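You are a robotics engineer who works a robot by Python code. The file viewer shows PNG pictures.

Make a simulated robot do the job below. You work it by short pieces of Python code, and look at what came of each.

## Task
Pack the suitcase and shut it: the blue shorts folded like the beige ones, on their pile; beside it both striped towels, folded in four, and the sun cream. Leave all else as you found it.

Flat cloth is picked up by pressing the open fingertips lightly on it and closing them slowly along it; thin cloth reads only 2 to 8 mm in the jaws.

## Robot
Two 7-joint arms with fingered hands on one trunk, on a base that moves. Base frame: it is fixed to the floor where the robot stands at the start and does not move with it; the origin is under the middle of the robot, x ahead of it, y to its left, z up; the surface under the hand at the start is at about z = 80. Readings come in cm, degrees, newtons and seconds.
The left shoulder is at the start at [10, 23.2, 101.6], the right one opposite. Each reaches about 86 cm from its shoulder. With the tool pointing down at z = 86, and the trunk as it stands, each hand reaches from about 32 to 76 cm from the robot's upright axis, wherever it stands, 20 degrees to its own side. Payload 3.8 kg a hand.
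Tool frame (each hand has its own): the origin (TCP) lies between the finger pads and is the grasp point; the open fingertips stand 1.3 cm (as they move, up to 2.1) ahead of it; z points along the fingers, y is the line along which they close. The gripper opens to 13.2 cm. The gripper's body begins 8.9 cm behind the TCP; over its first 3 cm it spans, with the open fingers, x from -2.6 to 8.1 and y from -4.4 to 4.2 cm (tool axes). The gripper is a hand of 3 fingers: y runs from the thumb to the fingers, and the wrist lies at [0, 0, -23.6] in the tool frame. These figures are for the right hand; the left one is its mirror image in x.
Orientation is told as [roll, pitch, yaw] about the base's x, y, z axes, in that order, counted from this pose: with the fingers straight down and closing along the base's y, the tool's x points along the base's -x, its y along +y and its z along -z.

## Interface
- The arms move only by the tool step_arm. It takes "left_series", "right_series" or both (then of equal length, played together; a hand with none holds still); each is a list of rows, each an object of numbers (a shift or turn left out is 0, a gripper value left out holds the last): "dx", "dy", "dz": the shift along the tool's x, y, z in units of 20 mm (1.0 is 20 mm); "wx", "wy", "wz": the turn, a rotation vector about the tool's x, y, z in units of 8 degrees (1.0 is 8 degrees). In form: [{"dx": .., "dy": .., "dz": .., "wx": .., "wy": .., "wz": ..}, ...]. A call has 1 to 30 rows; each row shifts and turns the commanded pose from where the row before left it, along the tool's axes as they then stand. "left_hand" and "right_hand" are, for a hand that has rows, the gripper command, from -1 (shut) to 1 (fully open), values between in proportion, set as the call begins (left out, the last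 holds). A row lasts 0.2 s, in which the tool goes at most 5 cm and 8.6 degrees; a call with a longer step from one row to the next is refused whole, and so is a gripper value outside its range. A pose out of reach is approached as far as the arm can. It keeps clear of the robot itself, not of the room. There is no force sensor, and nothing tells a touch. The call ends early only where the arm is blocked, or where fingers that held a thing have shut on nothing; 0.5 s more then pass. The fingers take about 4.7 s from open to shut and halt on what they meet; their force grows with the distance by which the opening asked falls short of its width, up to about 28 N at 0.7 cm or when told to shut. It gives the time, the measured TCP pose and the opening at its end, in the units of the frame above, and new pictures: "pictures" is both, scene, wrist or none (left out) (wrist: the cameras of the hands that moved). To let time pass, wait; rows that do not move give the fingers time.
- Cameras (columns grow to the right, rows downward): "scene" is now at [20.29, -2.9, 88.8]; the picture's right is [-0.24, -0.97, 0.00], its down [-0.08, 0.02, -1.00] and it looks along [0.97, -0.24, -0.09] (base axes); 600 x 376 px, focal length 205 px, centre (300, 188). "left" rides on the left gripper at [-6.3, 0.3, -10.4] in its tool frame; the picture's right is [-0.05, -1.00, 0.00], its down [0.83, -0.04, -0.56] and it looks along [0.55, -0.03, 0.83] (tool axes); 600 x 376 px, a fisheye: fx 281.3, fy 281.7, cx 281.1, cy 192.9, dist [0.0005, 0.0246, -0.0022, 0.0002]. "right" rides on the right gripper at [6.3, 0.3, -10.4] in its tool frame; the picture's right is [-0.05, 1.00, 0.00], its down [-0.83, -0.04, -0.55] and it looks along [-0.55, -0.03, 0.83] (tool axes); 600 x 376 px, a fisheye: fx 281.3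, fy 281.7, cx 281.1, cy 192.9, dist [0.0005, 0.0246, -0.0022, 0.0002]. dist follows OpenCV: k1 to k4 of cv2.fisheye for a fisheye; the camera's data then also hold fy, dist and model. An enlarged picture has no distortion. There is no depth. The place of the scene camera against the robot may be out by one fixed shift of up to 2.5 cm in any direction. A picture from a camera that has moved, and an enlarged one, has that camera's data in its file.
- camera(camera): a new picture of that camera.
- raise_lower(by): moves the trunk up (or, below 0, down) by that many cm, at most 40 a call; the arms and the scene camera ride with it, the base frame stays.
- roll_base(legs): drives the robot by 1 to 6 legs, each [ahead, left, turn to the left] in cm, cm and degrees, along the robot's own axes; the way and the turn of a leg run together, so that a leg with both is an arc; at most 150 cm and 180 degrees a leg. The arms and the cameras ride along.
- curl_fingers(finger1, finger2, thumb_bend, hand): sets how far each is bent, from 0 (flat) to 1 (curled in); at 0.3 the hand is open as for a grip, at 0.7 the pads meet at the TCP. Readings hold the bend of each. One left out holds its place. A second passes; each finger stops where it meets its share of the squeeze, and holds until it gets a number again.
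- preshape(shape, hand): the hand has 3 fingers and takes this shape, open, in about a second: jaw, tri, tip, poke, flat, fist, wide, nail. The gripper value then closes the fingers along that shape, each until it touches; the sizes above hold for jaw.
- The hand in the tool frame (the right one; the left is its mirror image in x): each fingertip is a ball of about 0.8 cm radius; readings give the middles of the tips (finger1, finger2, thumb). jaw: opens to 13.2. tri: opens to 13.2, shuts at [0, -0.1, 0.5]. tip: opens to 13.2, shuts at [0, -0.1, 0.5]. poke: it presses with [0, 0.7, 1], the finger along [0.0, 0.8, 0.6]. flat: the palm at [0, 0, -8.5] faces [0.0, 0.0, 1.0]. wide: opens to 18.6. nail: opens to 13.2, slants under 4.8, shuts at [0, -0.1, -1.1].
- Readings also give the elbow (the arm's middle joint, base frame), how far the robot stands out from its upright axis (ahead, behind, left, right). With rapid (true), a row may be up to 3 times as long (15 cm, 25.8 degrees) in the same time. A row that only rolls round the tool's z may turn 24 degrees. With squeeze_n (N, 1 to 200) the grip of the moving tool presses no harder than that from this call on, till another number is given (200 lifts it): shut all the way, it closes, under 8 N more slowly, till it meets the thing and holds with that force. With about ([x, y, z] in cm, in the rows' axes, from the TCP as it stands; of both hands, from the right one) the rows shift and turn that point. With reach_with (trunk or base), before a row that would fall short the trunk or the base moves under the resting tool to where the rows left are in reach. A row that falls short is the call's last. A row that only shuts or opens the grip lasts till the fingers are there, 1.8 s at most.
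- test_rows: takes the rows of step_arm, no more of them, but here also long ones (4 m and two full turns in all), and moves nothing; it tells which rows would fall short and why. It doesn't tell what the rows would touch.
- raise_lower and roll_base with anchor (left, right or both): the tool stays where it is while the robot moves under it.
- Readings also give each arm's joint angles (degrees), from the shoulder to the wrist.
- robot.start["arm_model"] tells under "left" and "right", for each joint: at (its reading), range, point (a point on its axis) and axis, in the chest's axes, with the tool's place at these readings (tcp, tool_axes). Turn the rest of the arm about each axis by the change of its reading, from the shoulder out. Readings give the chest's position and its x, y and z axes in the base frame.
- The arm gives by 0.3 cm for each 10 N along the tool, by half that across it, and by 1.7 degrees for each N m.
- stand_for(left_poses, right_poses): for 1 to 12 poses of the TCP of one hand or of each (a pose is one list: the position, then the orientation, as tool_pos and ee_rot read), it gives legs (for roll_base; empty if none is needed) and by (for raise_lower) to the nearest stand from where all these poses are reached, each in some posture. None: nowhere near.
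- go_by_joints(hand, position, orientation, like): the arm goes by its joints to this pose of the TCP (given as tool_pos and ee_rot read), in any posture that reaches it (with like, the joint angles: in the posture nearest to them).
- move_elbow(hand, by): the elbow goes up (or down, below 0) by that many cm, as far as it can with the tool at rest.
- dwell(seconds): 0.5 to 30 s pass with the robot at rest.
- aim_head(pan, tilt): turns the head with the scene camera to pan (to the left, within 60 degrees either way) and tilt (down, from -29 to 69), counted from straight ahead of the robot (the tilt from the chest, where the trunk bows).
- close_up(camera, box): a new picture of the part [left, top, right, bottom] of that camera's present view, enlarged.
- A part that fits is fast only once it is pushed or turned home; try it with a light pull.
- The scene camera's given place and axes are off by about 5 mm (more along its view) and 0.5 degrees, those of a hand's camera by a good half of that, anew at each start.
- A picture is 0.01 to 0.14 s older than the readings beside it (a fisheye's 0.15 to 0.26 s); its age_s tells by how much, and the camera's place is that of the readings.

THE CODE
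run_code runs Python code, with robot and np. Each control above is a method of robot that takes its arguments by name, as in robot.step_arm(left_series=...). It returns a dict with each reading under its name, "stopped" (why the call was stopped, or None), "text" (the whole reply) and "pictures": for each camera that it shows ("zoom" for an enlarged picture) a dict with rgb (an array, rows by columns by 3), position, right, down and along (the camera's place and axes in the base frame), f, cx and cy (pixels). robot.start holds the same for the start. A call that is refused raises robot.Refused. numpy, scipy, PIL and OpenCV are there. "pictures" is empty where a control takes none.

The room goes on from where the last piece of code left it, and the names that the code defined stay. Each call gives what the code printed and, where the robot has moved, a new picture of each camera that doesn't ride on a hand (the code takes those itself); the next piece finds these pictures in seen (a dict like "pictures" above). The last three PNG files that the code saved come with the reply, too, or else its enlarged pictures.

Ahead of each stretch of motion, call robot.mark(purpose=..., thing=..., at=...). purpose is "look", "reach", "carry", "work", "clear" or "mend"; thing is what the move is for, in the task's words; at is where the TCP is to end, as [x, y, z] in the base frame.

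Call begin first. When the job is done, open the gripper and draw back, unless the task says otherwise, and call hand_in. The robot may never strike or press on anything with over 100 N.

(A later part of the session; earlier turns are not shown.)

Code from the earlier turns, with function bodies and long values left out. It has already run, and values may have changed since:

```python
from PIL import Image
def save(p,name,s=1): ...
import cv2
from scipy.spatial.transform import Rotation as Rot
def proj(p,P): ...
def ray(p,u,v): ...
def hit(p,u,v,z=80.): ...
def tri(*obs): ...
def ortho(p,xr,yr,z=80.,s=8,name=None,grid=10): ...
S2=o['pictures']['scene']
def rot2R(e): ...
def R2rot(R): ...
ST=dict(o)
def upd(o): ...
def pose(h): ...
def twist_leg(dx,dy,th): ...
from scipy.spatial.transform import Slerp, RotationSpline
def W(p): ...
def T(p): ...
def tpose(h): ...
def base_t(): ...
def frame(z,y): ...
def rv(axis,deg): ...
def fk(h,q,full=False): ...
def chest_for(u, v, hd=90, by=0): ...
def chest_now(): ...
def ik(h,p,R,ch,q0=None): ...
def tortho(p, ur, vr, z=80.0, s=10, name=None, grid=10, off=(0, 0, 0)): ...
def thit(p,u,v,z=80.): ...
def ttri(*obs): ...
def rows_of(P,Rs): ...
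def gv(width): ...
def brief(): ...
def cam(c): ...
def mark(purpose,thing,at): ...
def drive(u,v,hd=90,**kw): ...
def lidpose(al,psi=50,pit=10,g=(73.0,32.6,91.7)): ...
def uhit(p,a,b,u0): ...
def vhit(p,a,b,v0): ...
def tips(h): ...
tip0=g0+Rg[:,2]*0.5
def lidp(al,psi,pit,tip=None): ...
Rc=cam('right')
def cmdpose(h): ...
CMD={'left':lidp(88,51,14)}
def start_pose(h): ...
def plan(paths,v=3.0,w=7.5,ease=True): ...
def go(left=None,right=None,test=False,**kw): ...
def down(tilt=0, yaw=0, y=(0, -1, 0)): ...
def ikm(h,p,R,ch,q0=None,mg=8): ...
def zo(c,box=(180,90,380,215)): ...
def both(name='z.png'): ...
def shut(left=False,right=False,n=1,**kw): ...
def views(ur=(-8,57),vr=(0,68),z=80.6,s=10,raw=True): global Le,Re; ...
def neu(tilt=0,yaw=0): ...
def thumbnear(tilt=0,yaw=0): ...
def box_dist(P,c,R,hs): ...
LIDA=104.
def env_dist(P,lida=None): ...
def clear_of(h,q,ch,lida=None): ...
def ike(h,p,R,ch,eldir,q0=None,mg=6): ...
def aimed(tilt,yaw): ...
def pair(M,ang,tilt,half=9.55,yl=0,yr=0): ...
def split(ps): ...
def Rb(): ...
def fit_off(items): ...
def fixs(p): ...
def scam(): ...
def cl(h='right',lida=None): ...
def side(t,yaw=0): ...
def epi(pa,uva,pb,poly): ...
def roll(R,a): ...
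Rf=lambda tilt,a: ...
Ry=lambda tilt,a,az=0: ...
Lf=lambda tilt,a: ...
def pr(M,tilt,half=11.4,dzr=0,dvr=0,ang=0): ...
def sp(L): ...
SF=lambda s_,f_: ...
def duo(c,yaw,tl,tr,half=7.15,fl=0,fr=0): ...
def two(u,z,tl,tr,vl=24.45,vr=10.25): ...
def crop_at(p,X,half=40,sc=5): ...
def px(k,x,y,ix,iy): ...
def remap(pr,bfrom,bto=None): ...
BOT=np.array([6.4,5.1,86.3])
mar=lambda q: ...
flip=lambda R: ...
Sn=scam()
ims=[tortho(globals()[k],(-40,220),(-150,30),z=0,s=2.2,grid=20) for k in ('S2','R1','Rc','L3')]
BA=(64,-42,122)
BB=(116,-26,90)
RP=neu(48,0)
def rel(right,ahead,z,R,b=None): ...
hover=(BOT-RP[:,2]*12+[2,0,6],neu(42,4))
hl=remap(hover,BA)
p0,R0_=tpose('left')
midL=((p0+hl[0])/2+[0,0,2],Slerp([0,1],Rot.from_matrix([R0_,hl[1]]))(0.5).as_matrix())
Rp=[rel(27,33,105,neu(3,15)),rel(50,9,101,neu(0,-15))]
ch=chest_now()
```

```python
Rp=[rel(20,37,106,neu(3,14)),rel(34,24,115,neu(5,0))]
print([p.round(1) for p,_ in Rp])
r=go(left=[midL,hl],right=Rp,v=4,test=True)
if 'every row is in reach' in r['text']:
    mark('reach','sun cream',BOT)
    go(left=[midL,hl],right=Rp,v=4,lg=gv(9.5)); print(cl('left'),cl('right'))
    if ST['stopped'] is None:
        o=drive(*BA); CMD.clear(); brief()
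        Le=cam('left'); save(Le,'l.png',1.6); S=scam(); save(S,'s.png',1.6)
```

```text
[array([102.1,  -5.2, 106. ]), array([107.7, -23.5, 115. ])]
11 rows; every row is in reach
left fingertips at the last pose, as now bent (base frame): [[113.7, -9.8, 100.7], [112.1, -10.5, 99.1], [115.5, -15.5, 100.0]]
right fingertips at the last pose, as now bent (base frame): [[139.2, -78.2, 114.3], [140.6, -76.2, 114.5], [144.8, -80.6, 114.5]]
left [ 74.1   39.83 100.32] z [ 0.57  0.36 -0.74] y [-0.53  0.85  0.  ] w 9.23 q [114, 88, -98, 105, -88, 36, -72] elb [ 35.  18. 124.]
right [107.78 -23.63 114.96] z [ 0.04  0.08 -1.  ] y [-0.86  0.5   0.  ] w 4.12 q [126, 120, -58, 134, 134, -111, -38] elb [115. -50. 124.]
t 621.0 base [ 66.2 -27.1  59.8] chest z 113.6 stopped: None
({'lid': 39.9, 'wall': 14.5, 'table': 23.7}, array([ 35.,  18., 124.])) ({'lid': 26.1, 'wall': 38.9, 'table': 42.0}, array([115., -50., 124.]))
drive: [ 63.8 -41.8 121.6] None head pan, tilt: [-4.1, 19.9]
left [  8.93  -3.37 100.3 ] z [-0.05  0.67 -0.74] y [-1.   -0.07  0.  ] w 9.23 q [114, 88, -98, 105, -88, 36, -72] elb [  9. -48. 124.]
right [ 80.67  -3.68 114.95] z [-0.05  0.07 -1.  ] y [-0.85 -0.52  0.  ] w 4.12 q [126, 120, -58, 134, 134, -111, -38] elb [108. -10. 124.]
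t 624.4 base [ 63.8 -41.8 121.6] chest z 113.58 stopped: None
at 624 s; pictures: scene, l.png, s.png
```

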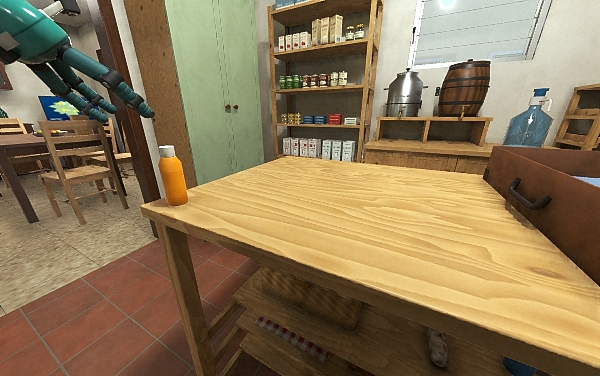

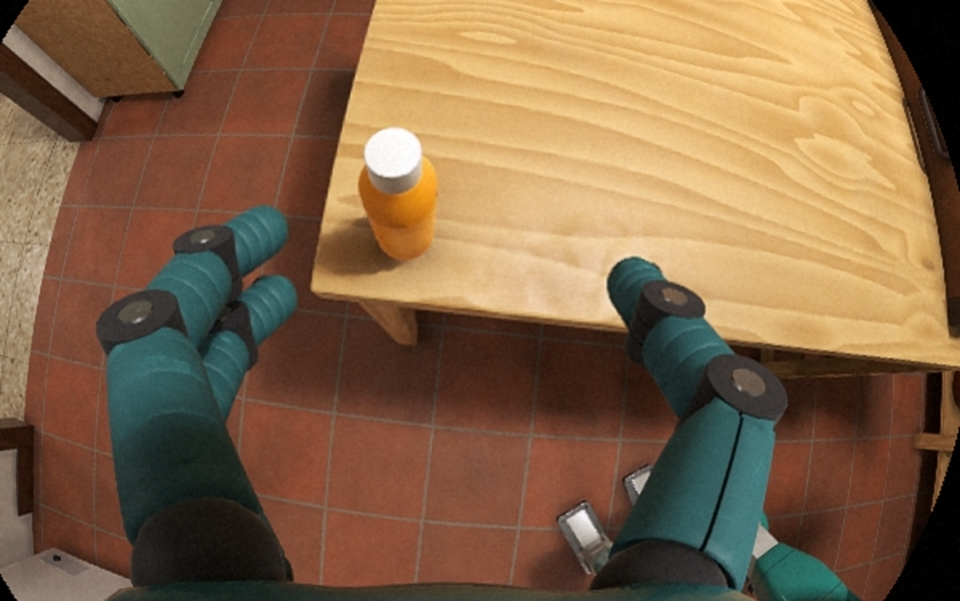

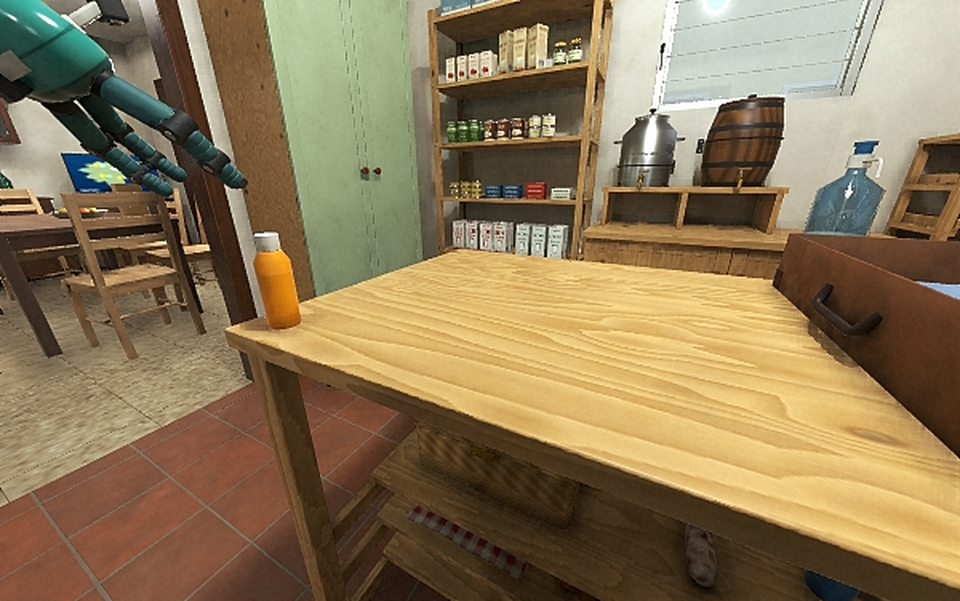

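```python
Zl=zo('left',(195,65,305,175)); Zs=fixs(zo('scene',(125,135,225,215)))
a=Zl['rgb']; b=Zs['rgb']; b=np.vstack([b,np.zeros((600-b.shape[0],600,3),np.uint8)])
def draw(p,im,c,h,r=2.3,rc=1.6):
    im=im.copy(); th=np.linspace(0,2*np.pi,40)
    for zz,rr in((80.1,r),(86.3,r),(h,rc)):
        P=np.stack([c[0]+rr*np.cos(th),c[1]+rr*np.sin(th),np.full(40,zz)],-1)
        cv2.polylines(im,[proj(p,W(P)).round().astype(np.int32)],False,(0,0,255),1)
    return im
Image.fromarray(np.hstack([draw(Zl,a,BOT,93),draw(Zs,b,BOT,93)])).save('b.png')
```

```text
at 624 s; pictures: b.png
```

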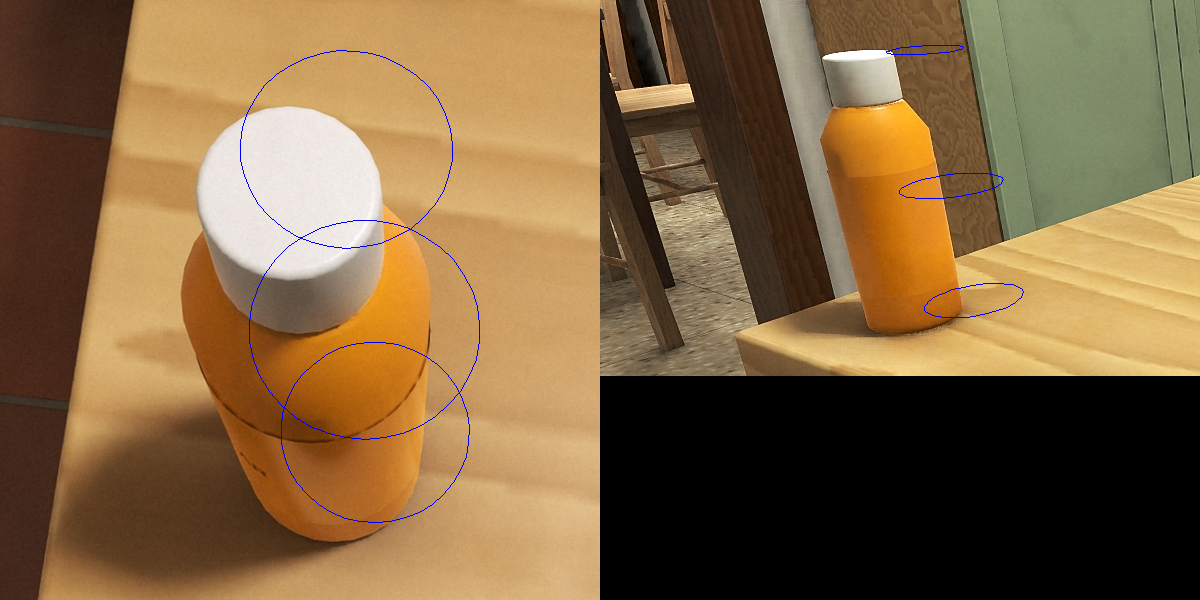

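```python
print('base near point',thit(Zl,335,542,80.15),'left',thit(Zl,247,465,80.15),'right',thit(Zl,421,460,80.15))
for h in (92,92.5,93,93.5): print(h,thit(Zl,290,190,h),np.linalg.norm(thit(Zl,198,190,h)-thit(Zl,382,190,h)).round(2))
print('tri',ttri((Zl,290,190),(Zs,257,55)), 'raw', ttri((Zl,290,190),(zo('scene',(125,135,225,215)),257,55)))
print('corner',thit(Le,312/1.6,291/1.6,80.1))
c=np.array([5.5,4.55]); Image.fromarray(draw(Zl,a,c,92.7,2.25,1.42)).save('b.png')
```

```text
base near point [ 5.78  2.21 80.15] left [ 3.43  3.86 80.15] right [ 7.61  4.49 80.15]
92 [ 5.49  4.84 92.  ] 2.89
92.5 [ 5.57  4.58 92.5 ] 2.82
93 [ 5.65  4.32 93.  ] 2.74
93.5 [ 5.73  4.06 93.5 ] 2.68
tri (array([ 5.4 ,  3.35, 93.26]), [0.81, 0.81]) raw (array([ 5.83,  4.21, 93.65]), [0.22, 0.22])
corner [-0.93 -0.77 80.1 ]
at 624 s; pictures: b.png
```

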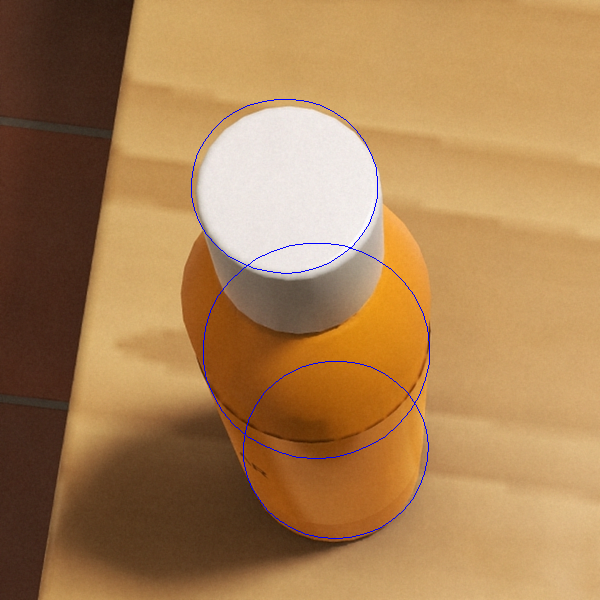

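```python
G=np.array([5.55,4.3,86.1]); RP=neu(48,1)
Lp=[(G-RP[:,2]*8+[0.3,0,0.5],neu(47,1)),(G-RP[:,2]*3,RP),(G,RP)]
r=go(left=Lp,v=[3,2,1.3],test=True)
if 'every row is in reach' in r['text']:
    mark('reach','sun cream',G)
    go(left=Lp,v=[3,2,1.3],lg=gv(7.5))
    Le=cam('left'); save(Le,'l.png',1.6); save(zo('scene',(100,110,240,225)),'z.png',1.5)
```

```text
9 rows; every row is in reach
left fingertips at the last pose, as now bent (base frame): [[37.3, -41.2, 86.7], [37.2, -42.8, 84.9], [48.4, -42.8, 85.8]]
left [ 5.47  4.3  86.1 ] z [-0.01  0.74 -0.67] y [-1.   -0.02  0.  ] w 7.47 q [95, 69, -97, 81, -80, 15, -90] elb [  9. -40. 115.]
right [ 80.65  -3.66 114.94] z [-0.05  0.07 -1.  ] y [-0.85 -0.52  0.  ] w 4.12 q [126, 120, -58, 134, 134, -111, -38] elb [108. -10. 124.]
t 626.6 base [ 63.8 -41.8 121.6] chest z 113.56 stopped: None
at 627 s; pictures: scene, l.png, z.png
```

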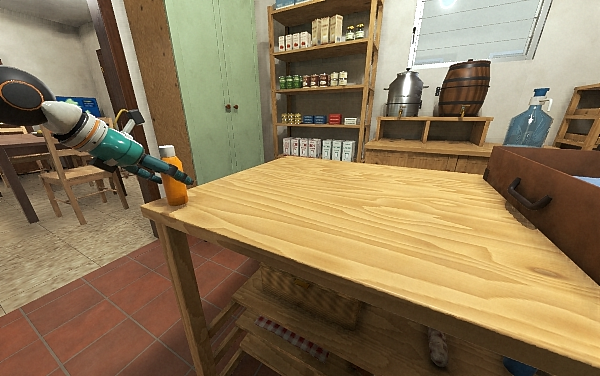

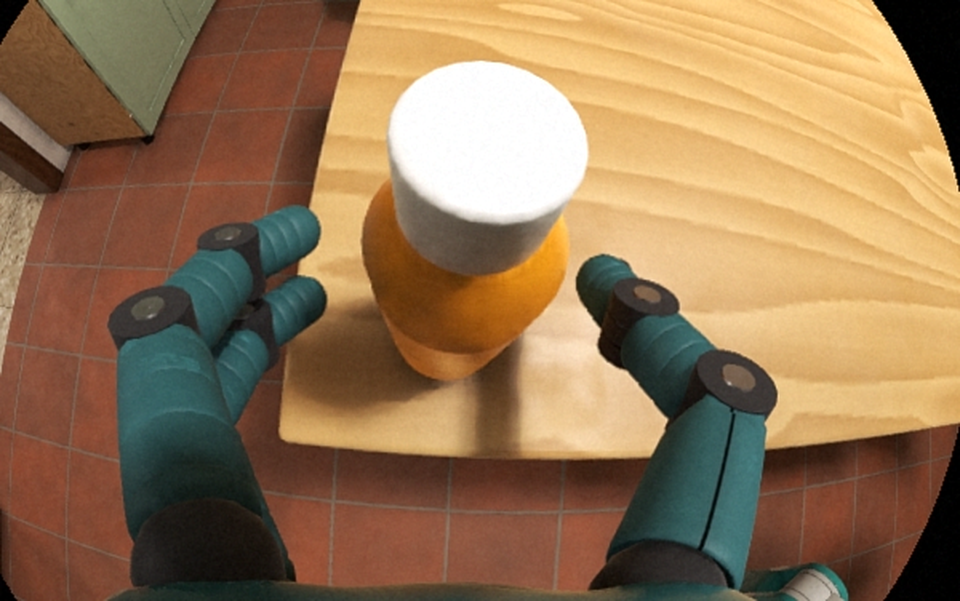

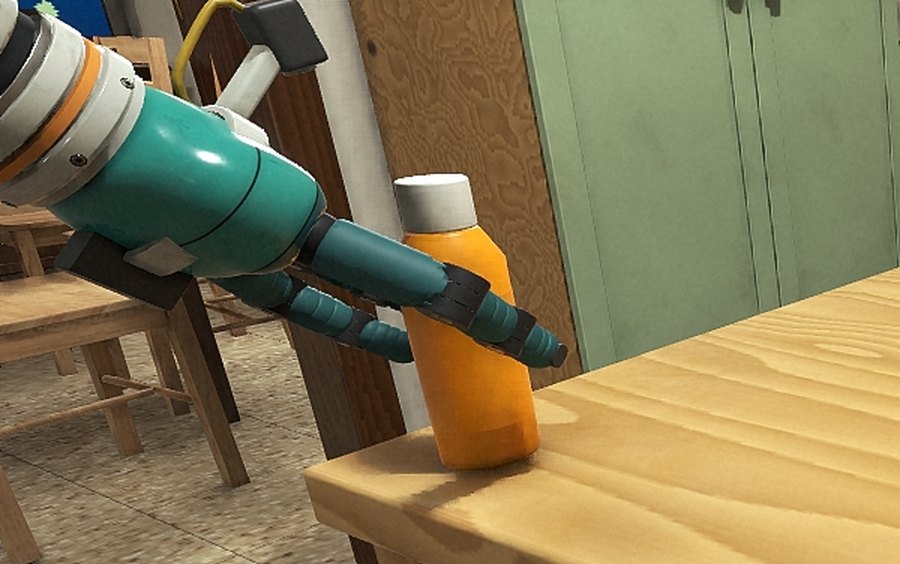

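```python
X,e=ttri((Zl,290,190),(Le,487/1.6,139/1.6)); print(X,e)
if np.linalg.norm(X[:2]-[5.55,4.4])<0.7:
    o=shut(left=True,n=1,squeeze_n=10); print(o['text'][-500:])
    brief(); print(ST['left_fingertips'])
    save(cam('left'),'l.png',1.6)
```

```text
[ 5.65  4.37 92.8 ] [0.05, 0.05]
[-1.23, 2.93, 0.54], [-0.01, -2.96, 0.33]]
right_joint angles: [126.0, 120.0, -58.1, 133.8, 134.1, -110.8, -37.9]
right_elbow: [143.51, -64.91, 124.41]
left joints allow a turn about the tool's z of: [80.0, -360.0]
trunk travel left (down, up): [-43.2, 5.0]
robot x, y, heading: [96.96, -93.53, 116.9]
stands out: [73.0, 28.0, 53.0, 62.0]
chest position: [96.14, -91.75, 113.56]
chest axes: [[-0.4271, 0.8447, -0.3225], [-0.8924, -0.4512, 0.0], [-0.1455, 0.2878, 0.9466]]
head pan, tilt: [-4.1, 19.9]
left [ 5.49  4.29 86.11] z [-0.01  0.74 -0.67] y [-1.   -0.02  0.  ] w 3.56 q [95, 69, -98, 81, -81, 14, -90] elb [  9. -40. 115.]
right [ 80.66  -3.66 114.93] z [-0.05  0.07 -1.  ] y [-0.85 -0.52  0.  ] w 4.12 q [126, 120, -58, 134, 134, -111, -38] elb [108. -10. 124.]
t 629.1 base [ 63.8 -41.8 121.6] chest z 113.56 stopped: None
[[-1.18, 2.38, 0.49], [1.28, 2.67, 0.49], [-0.07, -2.68, 0.4]]
at 629 s; pictures: scene, l.png
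```

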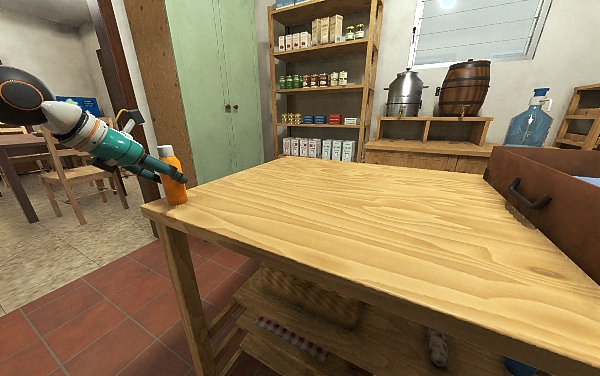

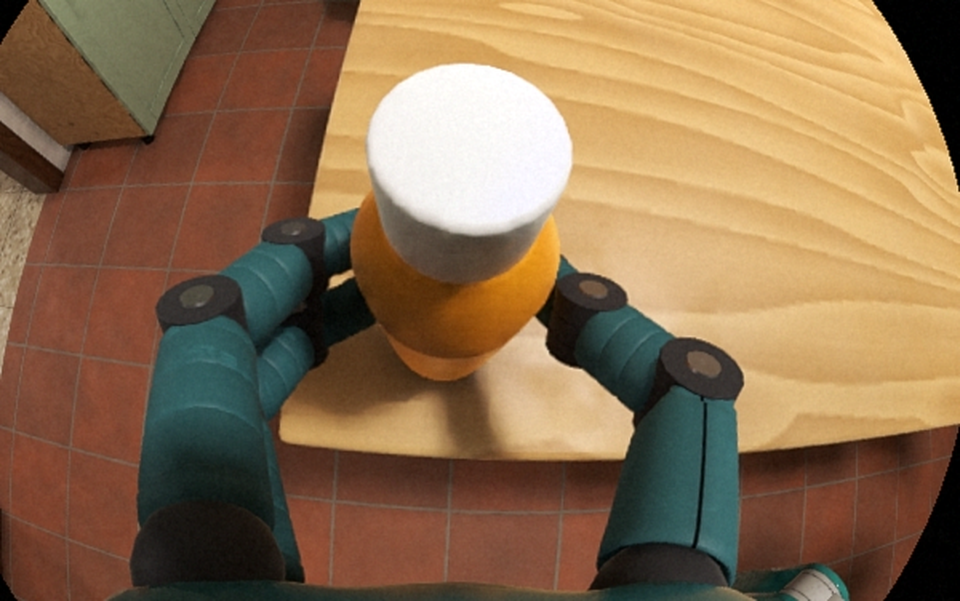

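```python
carry=rel(-24,53,102,neu(25,0)); print(carry[0].round(1))
Lp=[(G+[0.1,0,4],RP),(G+[2.5,-2,10],neu(42,9)),carry]
r=go(left=Lp,v=[1.5,2.5,2.5],w=6,test=True)
if 'every row is in reach' in r['text']:
    mark('carry','sun cream: into the suitcase',(91.6,15,85))
    go(left=Lp,v=[1.5,2.5,2.5],w=6); print(ST['left_fingertips'])
    Le=cam('left'); save(Le,'l.png',1.6); save(zo('scene',(60,20,260,170)),'z.png',1.5)
```

```text
[ 15.6  -9.3 102. ]
13 rows; every row is in reach
left fingertips at the last pose, as now bent (base frame): [[48.9, -57.0, 102.0], [49.6, -59.1, 101.0], [53.9, -55.7, 101.6]]
left [ 15.52  -9.31 101.99] z [-0.22  0.36 -0.91] y [-0.85 -0.53  0.  ] w 3.56 q [130, 82, -103, 117, -92, 66, -27] elb [ 11. -46. 128.]
right [ 80.65  -3.65 114.92] z [-0.05  0.07 -1.  ] y [-0.85 -0.52  0.  ] w 4.12 q [126, 120, -58, 134, 134, -111, -38] elb [108. -10. 124.]
t 632.3 base [ 63.8 -41.8 121.6] chest z 113.67 stopped: None
[[-1.18, 2.38, 0.49], [1.28, 2.67, 0.49], [-0.07, -2.68, 0.4]]
at 632 s; pictures: scene, l.png, z.png
```

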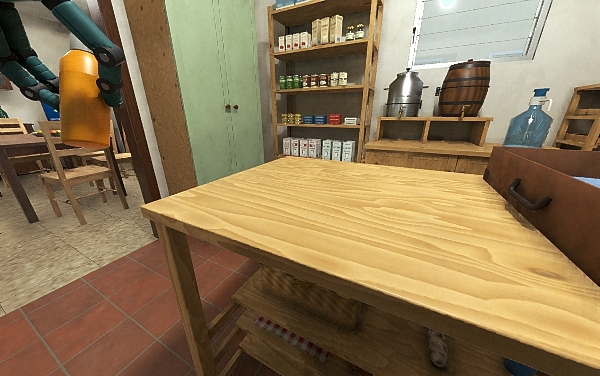

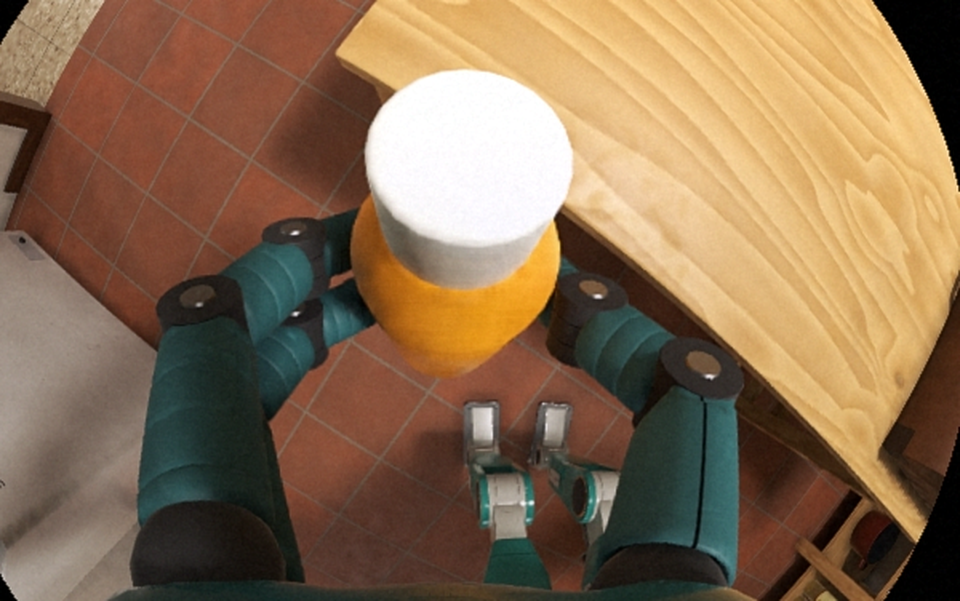

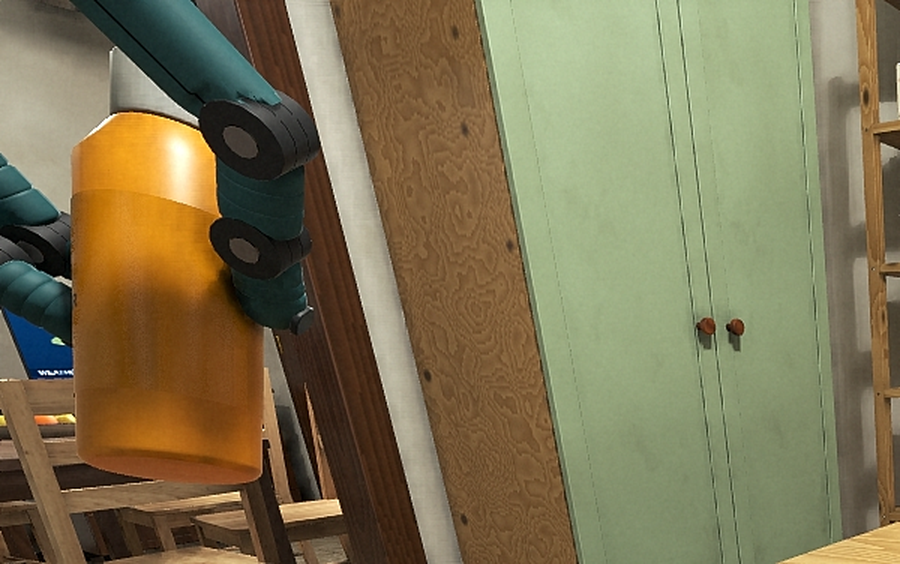

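```python
for by in (0,5):
 for B in((115,-27.5,90),(118,-27.5,90),(120,-27.5,92)):
  ch=chest_for(*B,by)
  for psi in (42,50):
    q=np.array([110,50,-100,80,-50,60,-40.]); s=''; 
    for al in (0,45,70,88,104):
        p,R=lidp(al,psi,14); q,e=ikm('left',p,R,ch,q0=q,mg=4); c,el=clear_of('left',q,ch,al)
        s+=f' | {al}: e{e:.1f} m{mar(q):.0f} q4 {q[3]:.0f} l{c["lid"]}'
    print(by,B,psi,s,q.round().astype(int).tolist())
  q,e=ike('left',(91.6,15,85),SF(5,-38),ch,(-1,0,0.6)); print('   place',round(e,2),q.round().astype(int).tolist(),clear_of('left',q,ch))
print(LIDA)
```

```text
0 (115, -27.5, 90) 42  | 0: e0.0 m45 q4 59 l3.7 | 45: e0.0 m43 q4 101 l3.7 | 70: e0.0 m31 q4 97 l3.7 | 88: e0.0 m15 q4 81 l3.7 | 104: e0.0 m17 q4 56 l3.7 [127, 15, -76, 56, -119, 98, -42]
0 (115, -27.5, 90) 50  | 0: e0.0 m42 q4 44 l4.8 | 45: e0.0 m51 q4 93 l4.8 | 70: e0.0 m26 q4 88 l4.8 | 88: e0.0 m13 q4 70 l4.8 | 104: e0.0 m13 q4 36 l4.8 [127, 6, -68, 36, -123, 102, -53]
   place 0.02 [89, 44, -106, 60, -49, 92, -65] ({'lid': 15.1, 'wall': 10.6, 'table': 7.0}, array([ 79.,   5., 118.]))
0 (118, -27.5, 90) 42  | 0: e0.0 m48 q4 50 l3.7 | 45: e0.0 m46 q4 98 l3.7 | 70: e0.0 m32 q4 97 l3.7 | 88: e0.0 m15 q4 84 l3.7 | 104: e0.0 m16 q4 64 l3.7 [125, 21, -76, 64, -119, 99, -40]
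0 (118, -27.5, 90) 50  | 0: e0.0 m27 q4 29 l4.8 | 45: e0.0 m54 q4 90 l4.8 | 70: e0.0 m27 q4 88 l4.8 | 88: e0.0 m13 q4 74 l4.8 | 104: e0.0 m11 q4 49 l4.8 [125, 14, -69, 49, -121, 104, -49]
   place 0.02 [88, 47, -107, 60, -50, 93, -68] ({'lid': 15.1, 'wall': 10.6, 'table': 7.0}, array([ 81.,   5., 118.]))
0 (120, -27.5, 92) 42  | 0: e0.0 m37 q4 39 l3.7 | 45: e0.0 m50 q4 94 l3.7 | 70: e0.0 m34 q4 95 l3.7 | 88: e0.0 m16 q4 85 l3.7 | 104: e0.0 m16 q4 66 l3.7 [124, 22, -74, 66, -120, 99, -41]
0 (120, -27.5, 92) 50  | 0: e1.0 m20 q4 22 l4.1 | 45: e0.0 m59 q4 85 l4.8 | 70: e0.0 m29 q4 86 l4.8 | 88: e0.0 m14 q4 74 l4.8 | 104: e0.0 m12 q4 51 l4.8 [125, 16, -69, 51, -120, 103, -49]
   place 0.02 [88, 45, -107, 55, -50, 95, -72] ({'lid': 15.1, 'wall': 10.6, 'table': 7.0}, array([ 83.,   4., 117.]))
5 (115, -27.5, 90) 42  | 0: e0.0 m53 q4 72 l3.7 | 45: e0.0 m42 q4 102 l3.7 | 70: e0.0 m22 q4 94 l3.7 | 88: e0.0 m9 q4 77 l3.7 | 104: e0.0 m11 q4 52 l3.7 [136, 16, -70, 52, -122, 104, -47]
5 (115, -27.5, 90) 50  | 0: e0.0 m42 q4 61 l4.8 | 45: e0.0 m51 q4 93 l4.8 | 70: e0.0 m18 q4 84 l4.8 | 88: e0.0 m8 q4 66 l4.8 | 104: e0.0 m9 q4 30 l4.0 [138, 6, -61, 30, -129, 106, -59]
   place 0.01 [102, 54, -108, 73, -46, 91, -60] ({'lid': 15.1, 'wall': 10.6, 'table': 7.0}, array([ 77.,   6., 117.]))
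5 (118, -27.5, 90) 42  | 0: e0.0 m51 q4 65 l3.7 | 45: e0.0 m45 q4 99 l3.7 | 70: e0.0 m24 q4 94 l3.7 | 88: e0.0 m8 q4 81 l3.7 | 104: e0.0 m12 q4 61 l3.7 [136, 23, -74, 61, -117, 103, -44]
5 (118, -27.5, 90) 50  | 0: e0.0 m46 q4 52 l4.8 | 45: e0.0 m54 q4 90 l4.8 | 70: e0.0 m19 q4 85 l4.8 | 88: e0.0 m7 q4 70 l4.8 | 104: e0.0 m8 q4 44 l4.8 [137, 15, -68, 44, -120, 107, -53]
   place 0.01 [102, 56, -109, 73, -47, 92, -63] ({'lid': 15.1, 'wall': 10.6, 'table': 7.0}, array([ 78.,   5., 117.]))
5 (120, -27.5, 92) 42  | 0: e0.0 m52 q4 58 l3.7 | 45: e0.0 m49 q4 95 l3.7 | 70: e0.0 m26 q4 93 l3.7 | 88: e0.0 m10 q4 81 l3.7 | 104: e0.0 m11 q4 63 l3.7 [134, 23, -70, 63, -121, 104, -46]
5 (120, -27.5, 92) 50  | 0: e0.0 m39 q4 41 l4.8 | 45: e0.0 m53 q4 85 l4.8 | 70: e0.0 m20 q4 83 l4.8 | 88: e0.0 m9 q4 70 l4.8 | 104: e0.0 m7 q4 47 l4.8 [136, 17, -66, 47, -121, 108, -54]
   place 0.01 [102, 55, -109, 69, -48, 94, -66] ({'lid': 15.1, 'wall': 10.6, 'table': 7.0}, array([ 80.,   4., 117.]))
104.0
at 632 s; pictures: none, as the robot has not moved
```

```python
def leg_between(b0,b1):
    d=rv([0,0,1],-b0[2])@np.array([b1[0]-b0[0],b1[1]-b0[1],0]); return twist_leg(float(d[0]),float(d[1]),float(b1[2]-b0[2]))
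b0=base_t(); b1=(84,-37.5,90); BB=(117,-27.6,90)
o=upd(robot.roll_base(legs=[leg_between(b0,b1),leg_between(b1,BB)])); CMD.clear()
print(o['stopped']); brief(); print(cl('left'),cl('right'))
Le=cam('left'); save(Le,'l.png',1.6); tortho(Le,(72,114),(0,45),z=83,s=14,name='o.png',grid=5)
```

```text
None
left [ 94.47  24.97 101.97] z [ 0.01  0.42 -0.91] y [-1.    0.01  0.  ] w 3.49 q [130, 82, -103, 117, -92, 66, -27] elb [ 71.  -3. 128.]
right [152.48  -5.14 114.9 ] z [-0.    0.08 -1.  ] y [-1.    0.02  0.  ] w 4.12 q [126, 120, -58, 134, 134, -111, -38] elb [172. -25. 125.]
t 638.2 base [117.8 -28.7  89. ] chest z 113.67 stopped: None
({'lid': 15.7, 'wall': 21.5, 'table': 27.2}, array([ 71.,  -3., 128.])) ({'lid': 26.5, 'wall': 41.8, 'table': 45.7}, array([172., -25., 125.]))
at 638 s; pictures: scene, l.png, o.png
```

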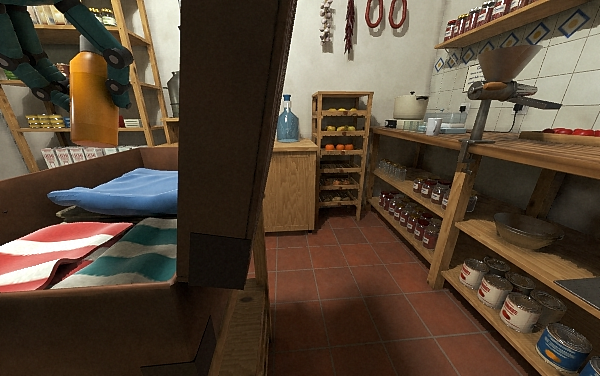

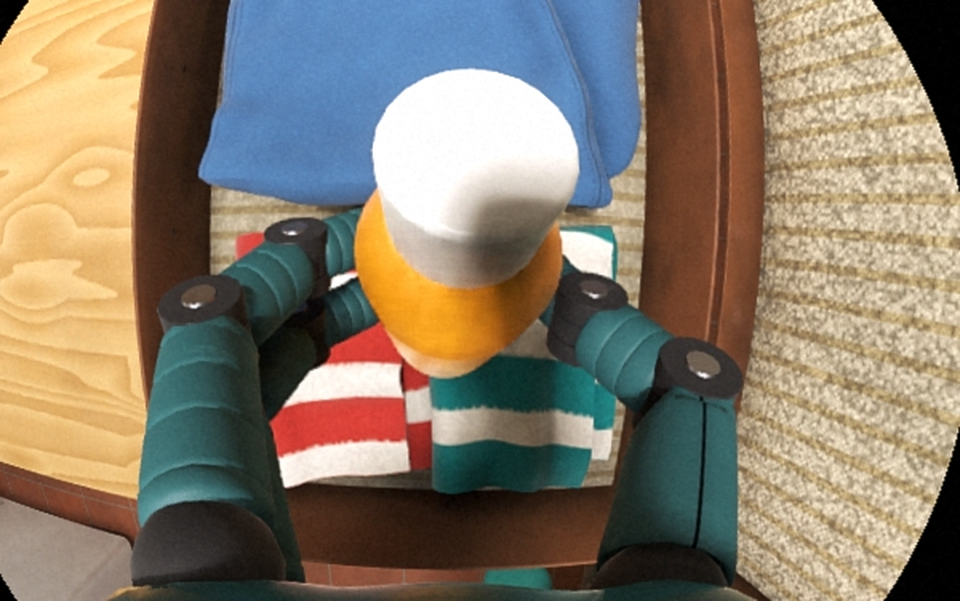

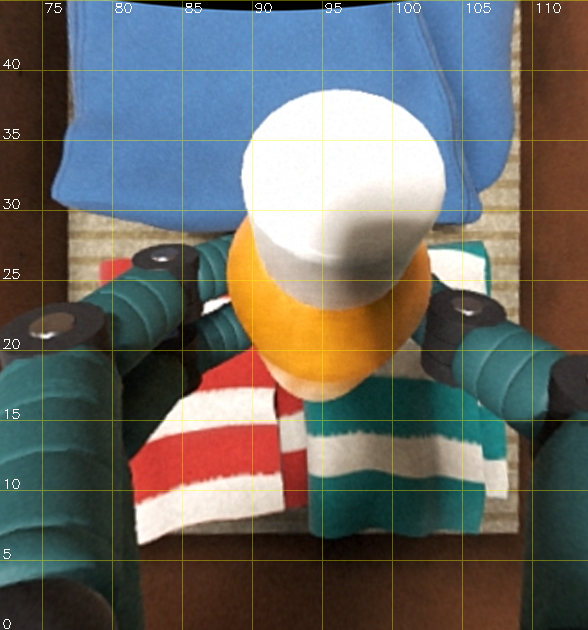

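```python
Lp=[((93.4,20.5,98.5),SF(2,-3)),((92.3,16.2,92),SF(5,-30)),((92.1,15.1,87.5),SF(5,-38)),((92.1,15,85.3),SF(5,-38))]
vs=[2.5,2.5,1.6,0.8]
r=go(left=Lp,v=vs,w=6.5,test=True)
if 'every row is in reach' in r['text']:
    go(left=Lp,v=vs,w=6.5); print(cl('left'),ST['left_fingertips'])
    Le=cam('left'); save(Le,'l.png',1.6); save(zo('scene',(0,160,200,310)),'z.png',1.5)
```

```text
16 rows; every row is in reach
left fingertips at the last pose, as now bent (base frame): [[127.6, -38.5, 84.0], [127.2, -40.4, 85.5], [132.6, -39.6, 85.2]]
left [92.11 14.94 85.35] z [ 0.09 -0.61 -0.79] y [-1.   -0.05 -0.07] w 3.49 q [106, 60, -108, 77, -48, 91, -60] elb [ 78.   6. 118.]
right [152.48  -5.15 114.92] z [-0.    0.09 -1.  ] y [-1.    0.02  0.  ] w 4.12 q [126, 120, -58, 134, 134, -111, -38] elb [172. -25. 124.]
t 641.7 base [117.8 -28.7  89. ] chest z 113.61 stopped: None
({'lid': 14.6, 'wall': 11.2, 'table': 7.3}, array([ 78.,   6., 118.])) [[-1.18, 2.38, 0.49], [1.22, 2.66, 0.45], [-0.07, -2.68, 0.4]]
at 642 s; pictures: scene, l.png, z.png
```

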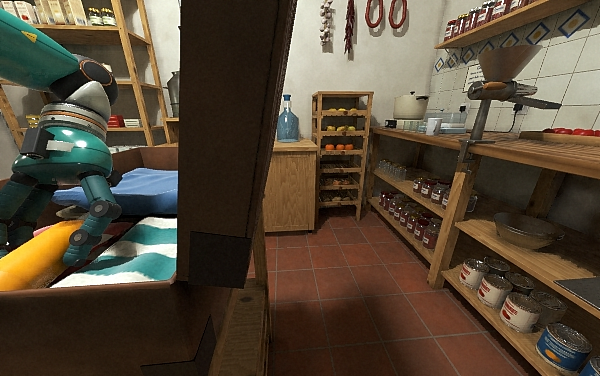

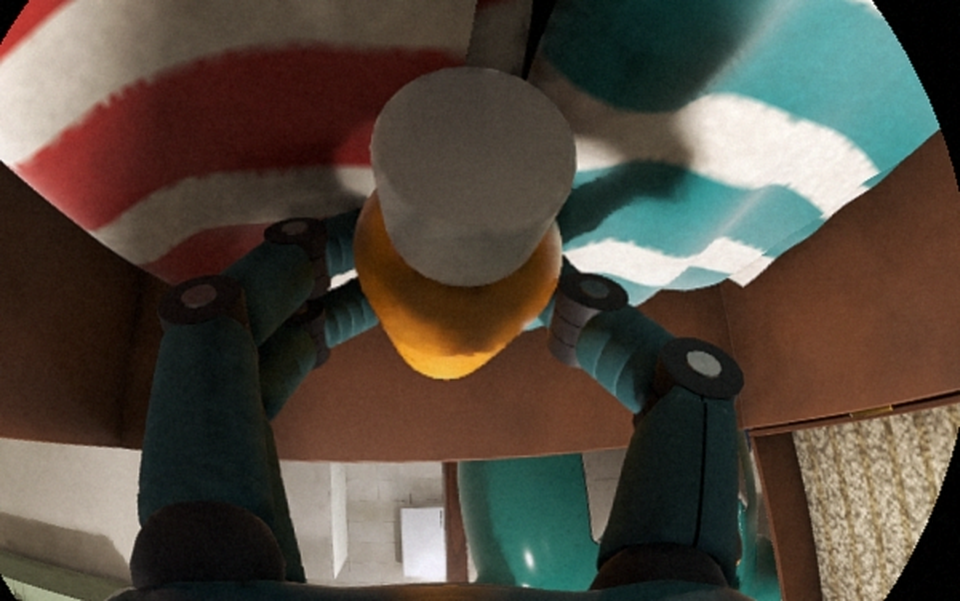

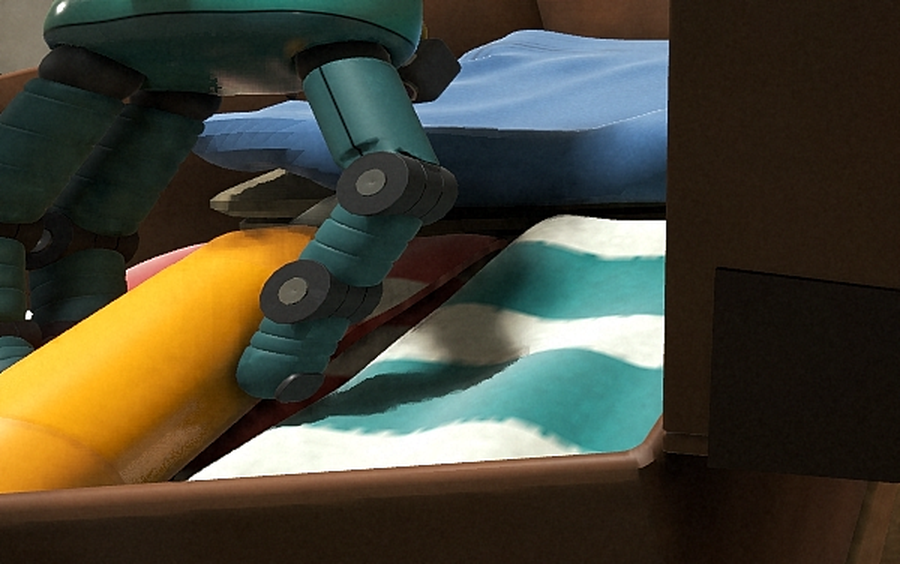

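```python
go(left=[((92.1,15,84.6),SF(5,-39))],v=0.5,quiet=True)
mark('clear','sun cream',(92,26,110))
o=upd(robot.step_arm(left_series=[{}],left_hand=gv(6.2),squeeze_n=200)); print(ST['left_width'])
Lp=[((92.1,15.6,88),SF(5,-38)),((92,18,96),SF(8,-25)),((92.5,25,112),SF(15,8))]
vs=[1.3,2.5,3.5]
r=go(left=Lp,v=vs,test=True)
if 'every row is in reach' in r['text']:
    go(left=Lp,v=vs); print(cl('left'))
    Le=cam('left'); save(Le,'l.png',1.8); tortho(Le,(70,115),(0,65),z=84,s=12,name='o.png',grid=5); save(zo('scene',(0,160,200,310)),'z.png',1.5)
```

```text
6.26
12 rows; every row is in reach
left fingertips at the last pose, as now bent (base frame): [[127.5, -27.6, 110.7], [127.3, -29.9, 110.4], [135.1, -29.7, 112.7]]
left [ 92.5   25.02 112.06] z [ 0.26  0.13 -0.96] y [-0.97  0.04 -0.25] w 6.23 q [130, 81, -93, 89, -58, 84, -56] elb [ 72.  -3. 129.]
right [152.48  -5.15 114.9 ] z [-0.    0.08 -1.  ] y [-1.    0.02  0.  ] w 4.12 q [126, 120, -59, 134, 134, -110, -38] elb [172. -25. 125.]
t 646.4 base [117.8 -28.7  89. ] chest z 113.83 stopped: None
({'lid': 22.8, 'wall': 29.8, 'table': 35.6}, array([ 72.,  -3., 129.]))
at 646 s; pictures: scene, l.png, o.png, z.png
```

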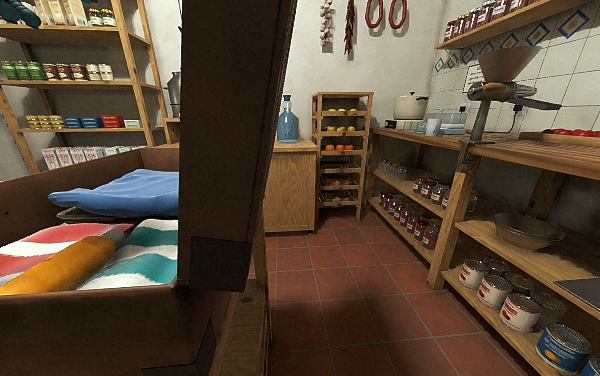

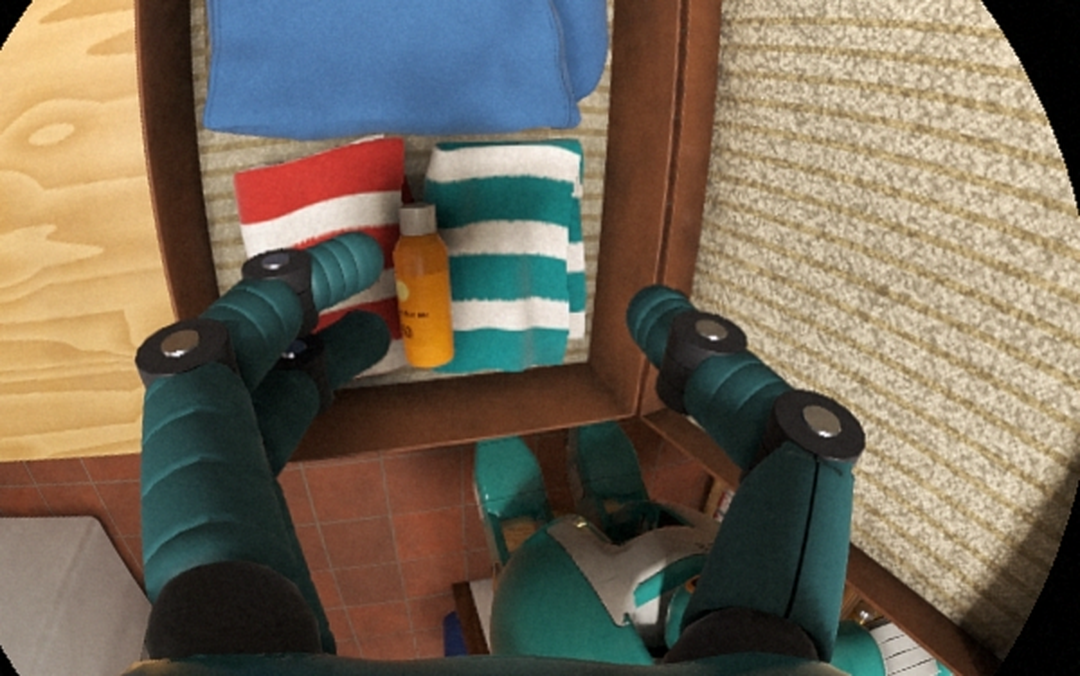

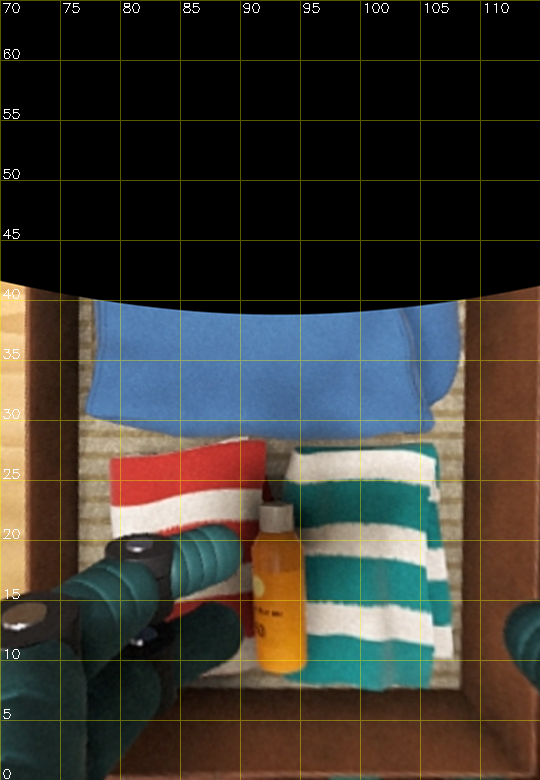

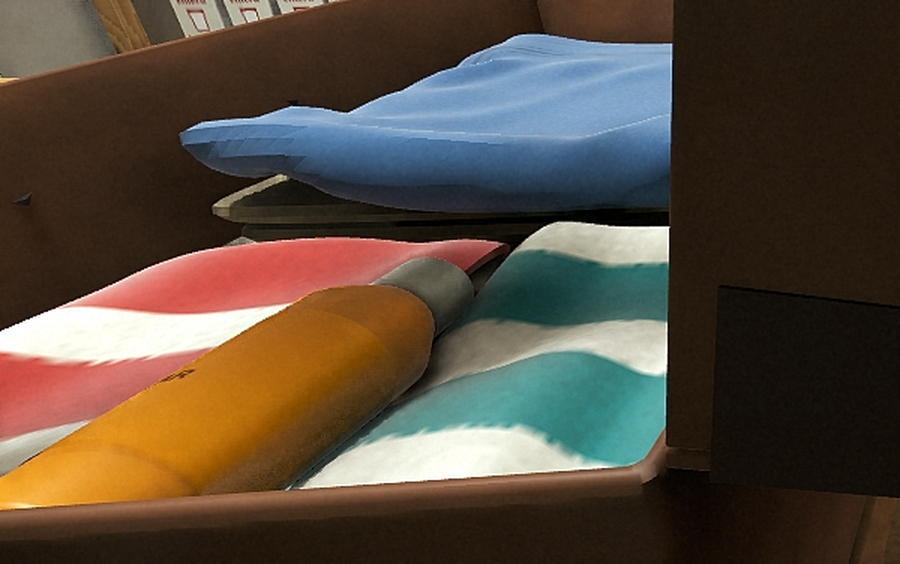

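```python
b=base_t()
pg,Rg=lidp(104,50,14); print(pg.round(2),Rg.round(2))
p0,R0_=tpose('left')
sl=Slerp([0,1],Rot.from_matrix([R0_,Rg]))
for by in (0,5):
    ch=chest_for(*b,by); q=np.array(ST['left_joint angles'],float)
    path=[((101,25,128),sl(0.35).as_matrix()),((112,25.5,134.5),sl(0.75).as_matrix()),(pg-Rg[:,2]*8,Rg),(pg,Rg)]
    for p,R in path:
        q,e=ikm('left',p,R,ch,q0=q,mg=4); print(by,np.round(p,1),round(e,2),q.round().astype(int).tolist(),clear_of('left',q,ch))
    for al in (95,85,70,50,25,0):
        p,R=lidp(al,50,14); q,e=ikm('left',p,R,ch,q0=q,mg=4); print(by,al,np.round(p,1),round(e,2),q.round().astype(int).tolist(),clear_of('left',q,ch,al))
```

```text
[120.47  32.43 127.4 ] [[-0.3  -0.88 -0.36]
 [-0.77  0.    0.64]
 [-0.57  0.47 -0.68]]
0 [101  25 128] 0.01 [120, 57, -68, 75, -81, 103, -46] ({'lid': 17.1, 'wall': 35.5, 'table': 41.7}, array([ 81.,  -1., 136.]))
0 [112.   25.5 134.5] 0.0 [130, 35, -67, 64, -101, 111, -46] ({'lid': 12.9, 'wall': 36.3, 'table': 42.1}, array([ 94.,   0., 140.]))
0 [123.3  27.3 132.8] 0.01 [133, 11, -68, 41, -118, 108, -51] ({'lid': 9.3, 'wall': 36.1, 'table': 42.2}, array([108.,  -1., 137.]))
0 [120.5  32.4 127.4] 0.0 [122, 12, -62, 45, -129, 105, -53] ({'lid': 4.8, 'wall': 33.6, 'table': 41.3}, array([105.,   2., 133.]))
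0 95 [114.7  32.4 128.4] 0.0 [118, 27, -60, 62, -122, 105, -46] ({'lid': 4.8, 'wall': 33.4, 'table': 41.1}, array([ 97.,   4., 133.]))
0 85 [108.1  32.4 128.5] 0.0 [113, 42, -57, 75, -115, 101, -41] ({'lid': 4.8, 'wall': 33.1, 'table': 40.9}, array([ 88.,   4., 133.]))
0 70 [ 98.5  32.4 126.5] 0.0 [100, 60, -48, 86, -106, 91, -41] ({'lid': 4.8, 'wall': 31.4, 'table': 39.8}, array([ 77.,   1., 129.]))
0 50 [ 87.1  32.4 120.2] 0.0 [82, 81, -46, 89, -84, 65, -50] ({'lid': 4.8, 'wall': 30.9, 'table': 39.0}, array([ 68.,  -8., 125.]))
0 25 [ 77.   32.4 107.4] 0.0 [74, 89, -76, 74, -19, 42, -100] ({'lid': 4.8, 'wall': 17.8, 'table': 27.9}, array([ 65., -12., 124.]))
0 0 [73.3 32.4 91.5] 0.0 [55, 59, -72, 23, 12, 75, -123] ({'lid': 4.8, 'wall': 5.3, 'table': 8.8}, array([ 72.,  -5., 108.]))
5 [101  25 128] 0.0 [131, 57, -64, 70, -82, 111, -48] ({'lid': 17.1, 'wall': 30.5, 'table': 36.2}, array([ 83.,   1., 133.]))
5 [112.   25.5 134.5] 0.0 [146, 36, -76, 56, -93, 111, -51] ({'lid': 12.9, 'wall': 31.9, 'table': 36.8}, array([ 96.,  -1., 138.]))
5 [123.3  27.3 132.8] 0.01 [146, 9, -69, 31, -117, 110, -59] ({'lid': 6.7, 'wall': 31.7, 'table': 36.8}, array([110.,  -2., 134.]))
5 [120.5  32.4 127.4] 0.0 [134, 13, -60, 40, -130, 109, -58] ({'lid': 4.2, 'wall': 29.5, 'table': 36.2}, array([107.,   3., 130.]))
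5 95 [114.7  32.4 128.4] 0.0 [129, 28, -56, 58, -124, 110, -50] ({'lid': 4.8, 'wall': 29.0, 'table': 36.0}, array([ 98.,   5., 130.]))
5 85 [108.1  32.4 128.5] 0.0 [124, 42, -53, 71, -116, 107, -45] ({'lid': 4.8, 'wall': 28.6, 'table': 35.7}, array([ 90.,   5., 129.]))
5 70 [ 98.5  32.4 126.5] 0.0 [114, 61, -47, 83, -104, 97, -42] ({'lid': 4.8, 'wall': 27.5, 'table': 35.1}, array([ 78.,   2., 126.]))
5 50 [ 87.1  32.4 120.2] 0.0 [93, 84, -43, 88, -83, 73, -49] ({'lid': 4.8, 'wall': 26.7, 'table': 34.3}, array([ 68.,  -6., 121.]))
5 25 [ 77.   32.4 107.4] 0.0 [82, 97, -72, 79, -24, 45, -92] ({'lid': 4.8, 'wall': 17.8, 'table': 27.9}, array([ 64., -13., 120.]))
5 0 [73.3 32.4 91.5] 0.0 [62, 78, -79, 50, 22, 65, -126] ({'lid': 4.8, 'wall': 5.3, 'table': 8.8}, array([ 66.,  -7., 109.]))
at 646 s; pictures: none, as the robot has not moved
```

```python
pitf=lambda al: 14-14*al/104
pg,Rg=lidp(104,50,0); print(pg.round(2),Rg.round(2))
sl=Slerp([0,1],Rot.from_matrix([R0_,Rg]))
ch=chest_now(); q=np.array(ST['left_joint angles'],float)
path=[((101,26,127),sl(0.4).as_matrix()),((112,27,133),sl(0.85).as_matrix()),(pg-Rg[:,2]*6.5,Rg),(pg,Rg)]
for p,R in path:
    q,e=ikm('left',p,R,ch,q0=q,mg=3); print(np.round(p,1),round(e,2),q.round().astype(int).tolist(),clear_of('left',q,ch))
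sw=[lidp(al,50,pitf(al)) for al in (95,85,70,50,25,0)]
for al,(p,R) in zip((95,85,70,50,25,0),sw):
    q,e=ikm('left',p,R,ch,q0=q,mg=3); print(al,np.round(p,1),round(e,2),q.round().astype(int).tolist(),clear_of('left',q,ch,al))
r=go(left=path+sw,v=4,test=True)
```

```text
[120.39  32.43 127.43] [[-0.16 -0.97 -0.19]
 [-0.77  0.    0.64]
 [-0.62  0.24 -0.74]]
[101  26 127] 0.01 [129, 61, -58, 78, -83, 110, -42] ({'lid': 17.0, 'wall': 29.3, 'table': 35.5}, array([ 80.,   3., 131.]))
[112  27 133] 0.0 [141, 41, -63, 69, -100, 112, -39] ({'lid': 11.8, 'wall': 30.3, 'table': 35.9}, array([ 92.,   4., 136.]))
[121.6  28.2 132.3] 0.0 [142, 23, -59, 55, -115, 112, -41] ({'lid': 10.0, 'wall': 30.1, 'table': 36.0}, array([102.,   4., 134.]))
[120.4  32.4 127.4] 0.0 [133, 23, -56, 57, -122, 109, -42] ({'lid': 5.0, 'wall': 28.5, 'table': 35.6}, array([101.,   6., 130.]))
95 [114.6  32.4 128.5] 0.0 [129, 36, -53, 70, -116, 108, -38] ({'lid': 5.0, 'wall': 28.2, 'table': 35.4}, array([ 94.,   7., 130.]))
85 [108.   32.4 128.5] 0.0 [124, 49, -50, 80, -109, 104, -35] ({'lid': 5.0, 'wall': 27.8, 'table': 35.1}, array([ 86.,   7., 129.]))
70 [ 98.5  32.4 126.5] 0.0 [110, 65, -37, 89, -102, 96, -36] ({'lid': 5.0, 'wall': 25.7, 'table': 34.1}, array([ 76.,   4., 124.]))
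50 [ 87.1  32.4 120.1] 0.0 [82, 84, -24, 91, -83, 74, -46] ({'lid': 5.0, 'wall': 24.0, 'table': 32.3}, array([ 67.,  -5., 118.]))
25 [ 77.   32.4 107.4] 0.0 [76, 101, -64, 82, -18, 44, -96] ({'lid': 4.9, 'wall': 17.5, 'table': 27.5}, array([ 64., -13., 121.]))
0 [73.3 32.4 91.5] 0.0 [64, 82, -80, 55, 25, 63, -129] ({'lid': 4.8, 'wall': 5.3, 'table': 8.8}, array([ 66.,  -7., 111.]))
30 rows; every row is in reach
left fingertips at the last pose, as now bent (base frame): [[111.3, -19.0, 87.9], [112.6, -20.9, 87.5], [113.8, -20.1, 95.4]]
at 646 s; pictures: scene
```

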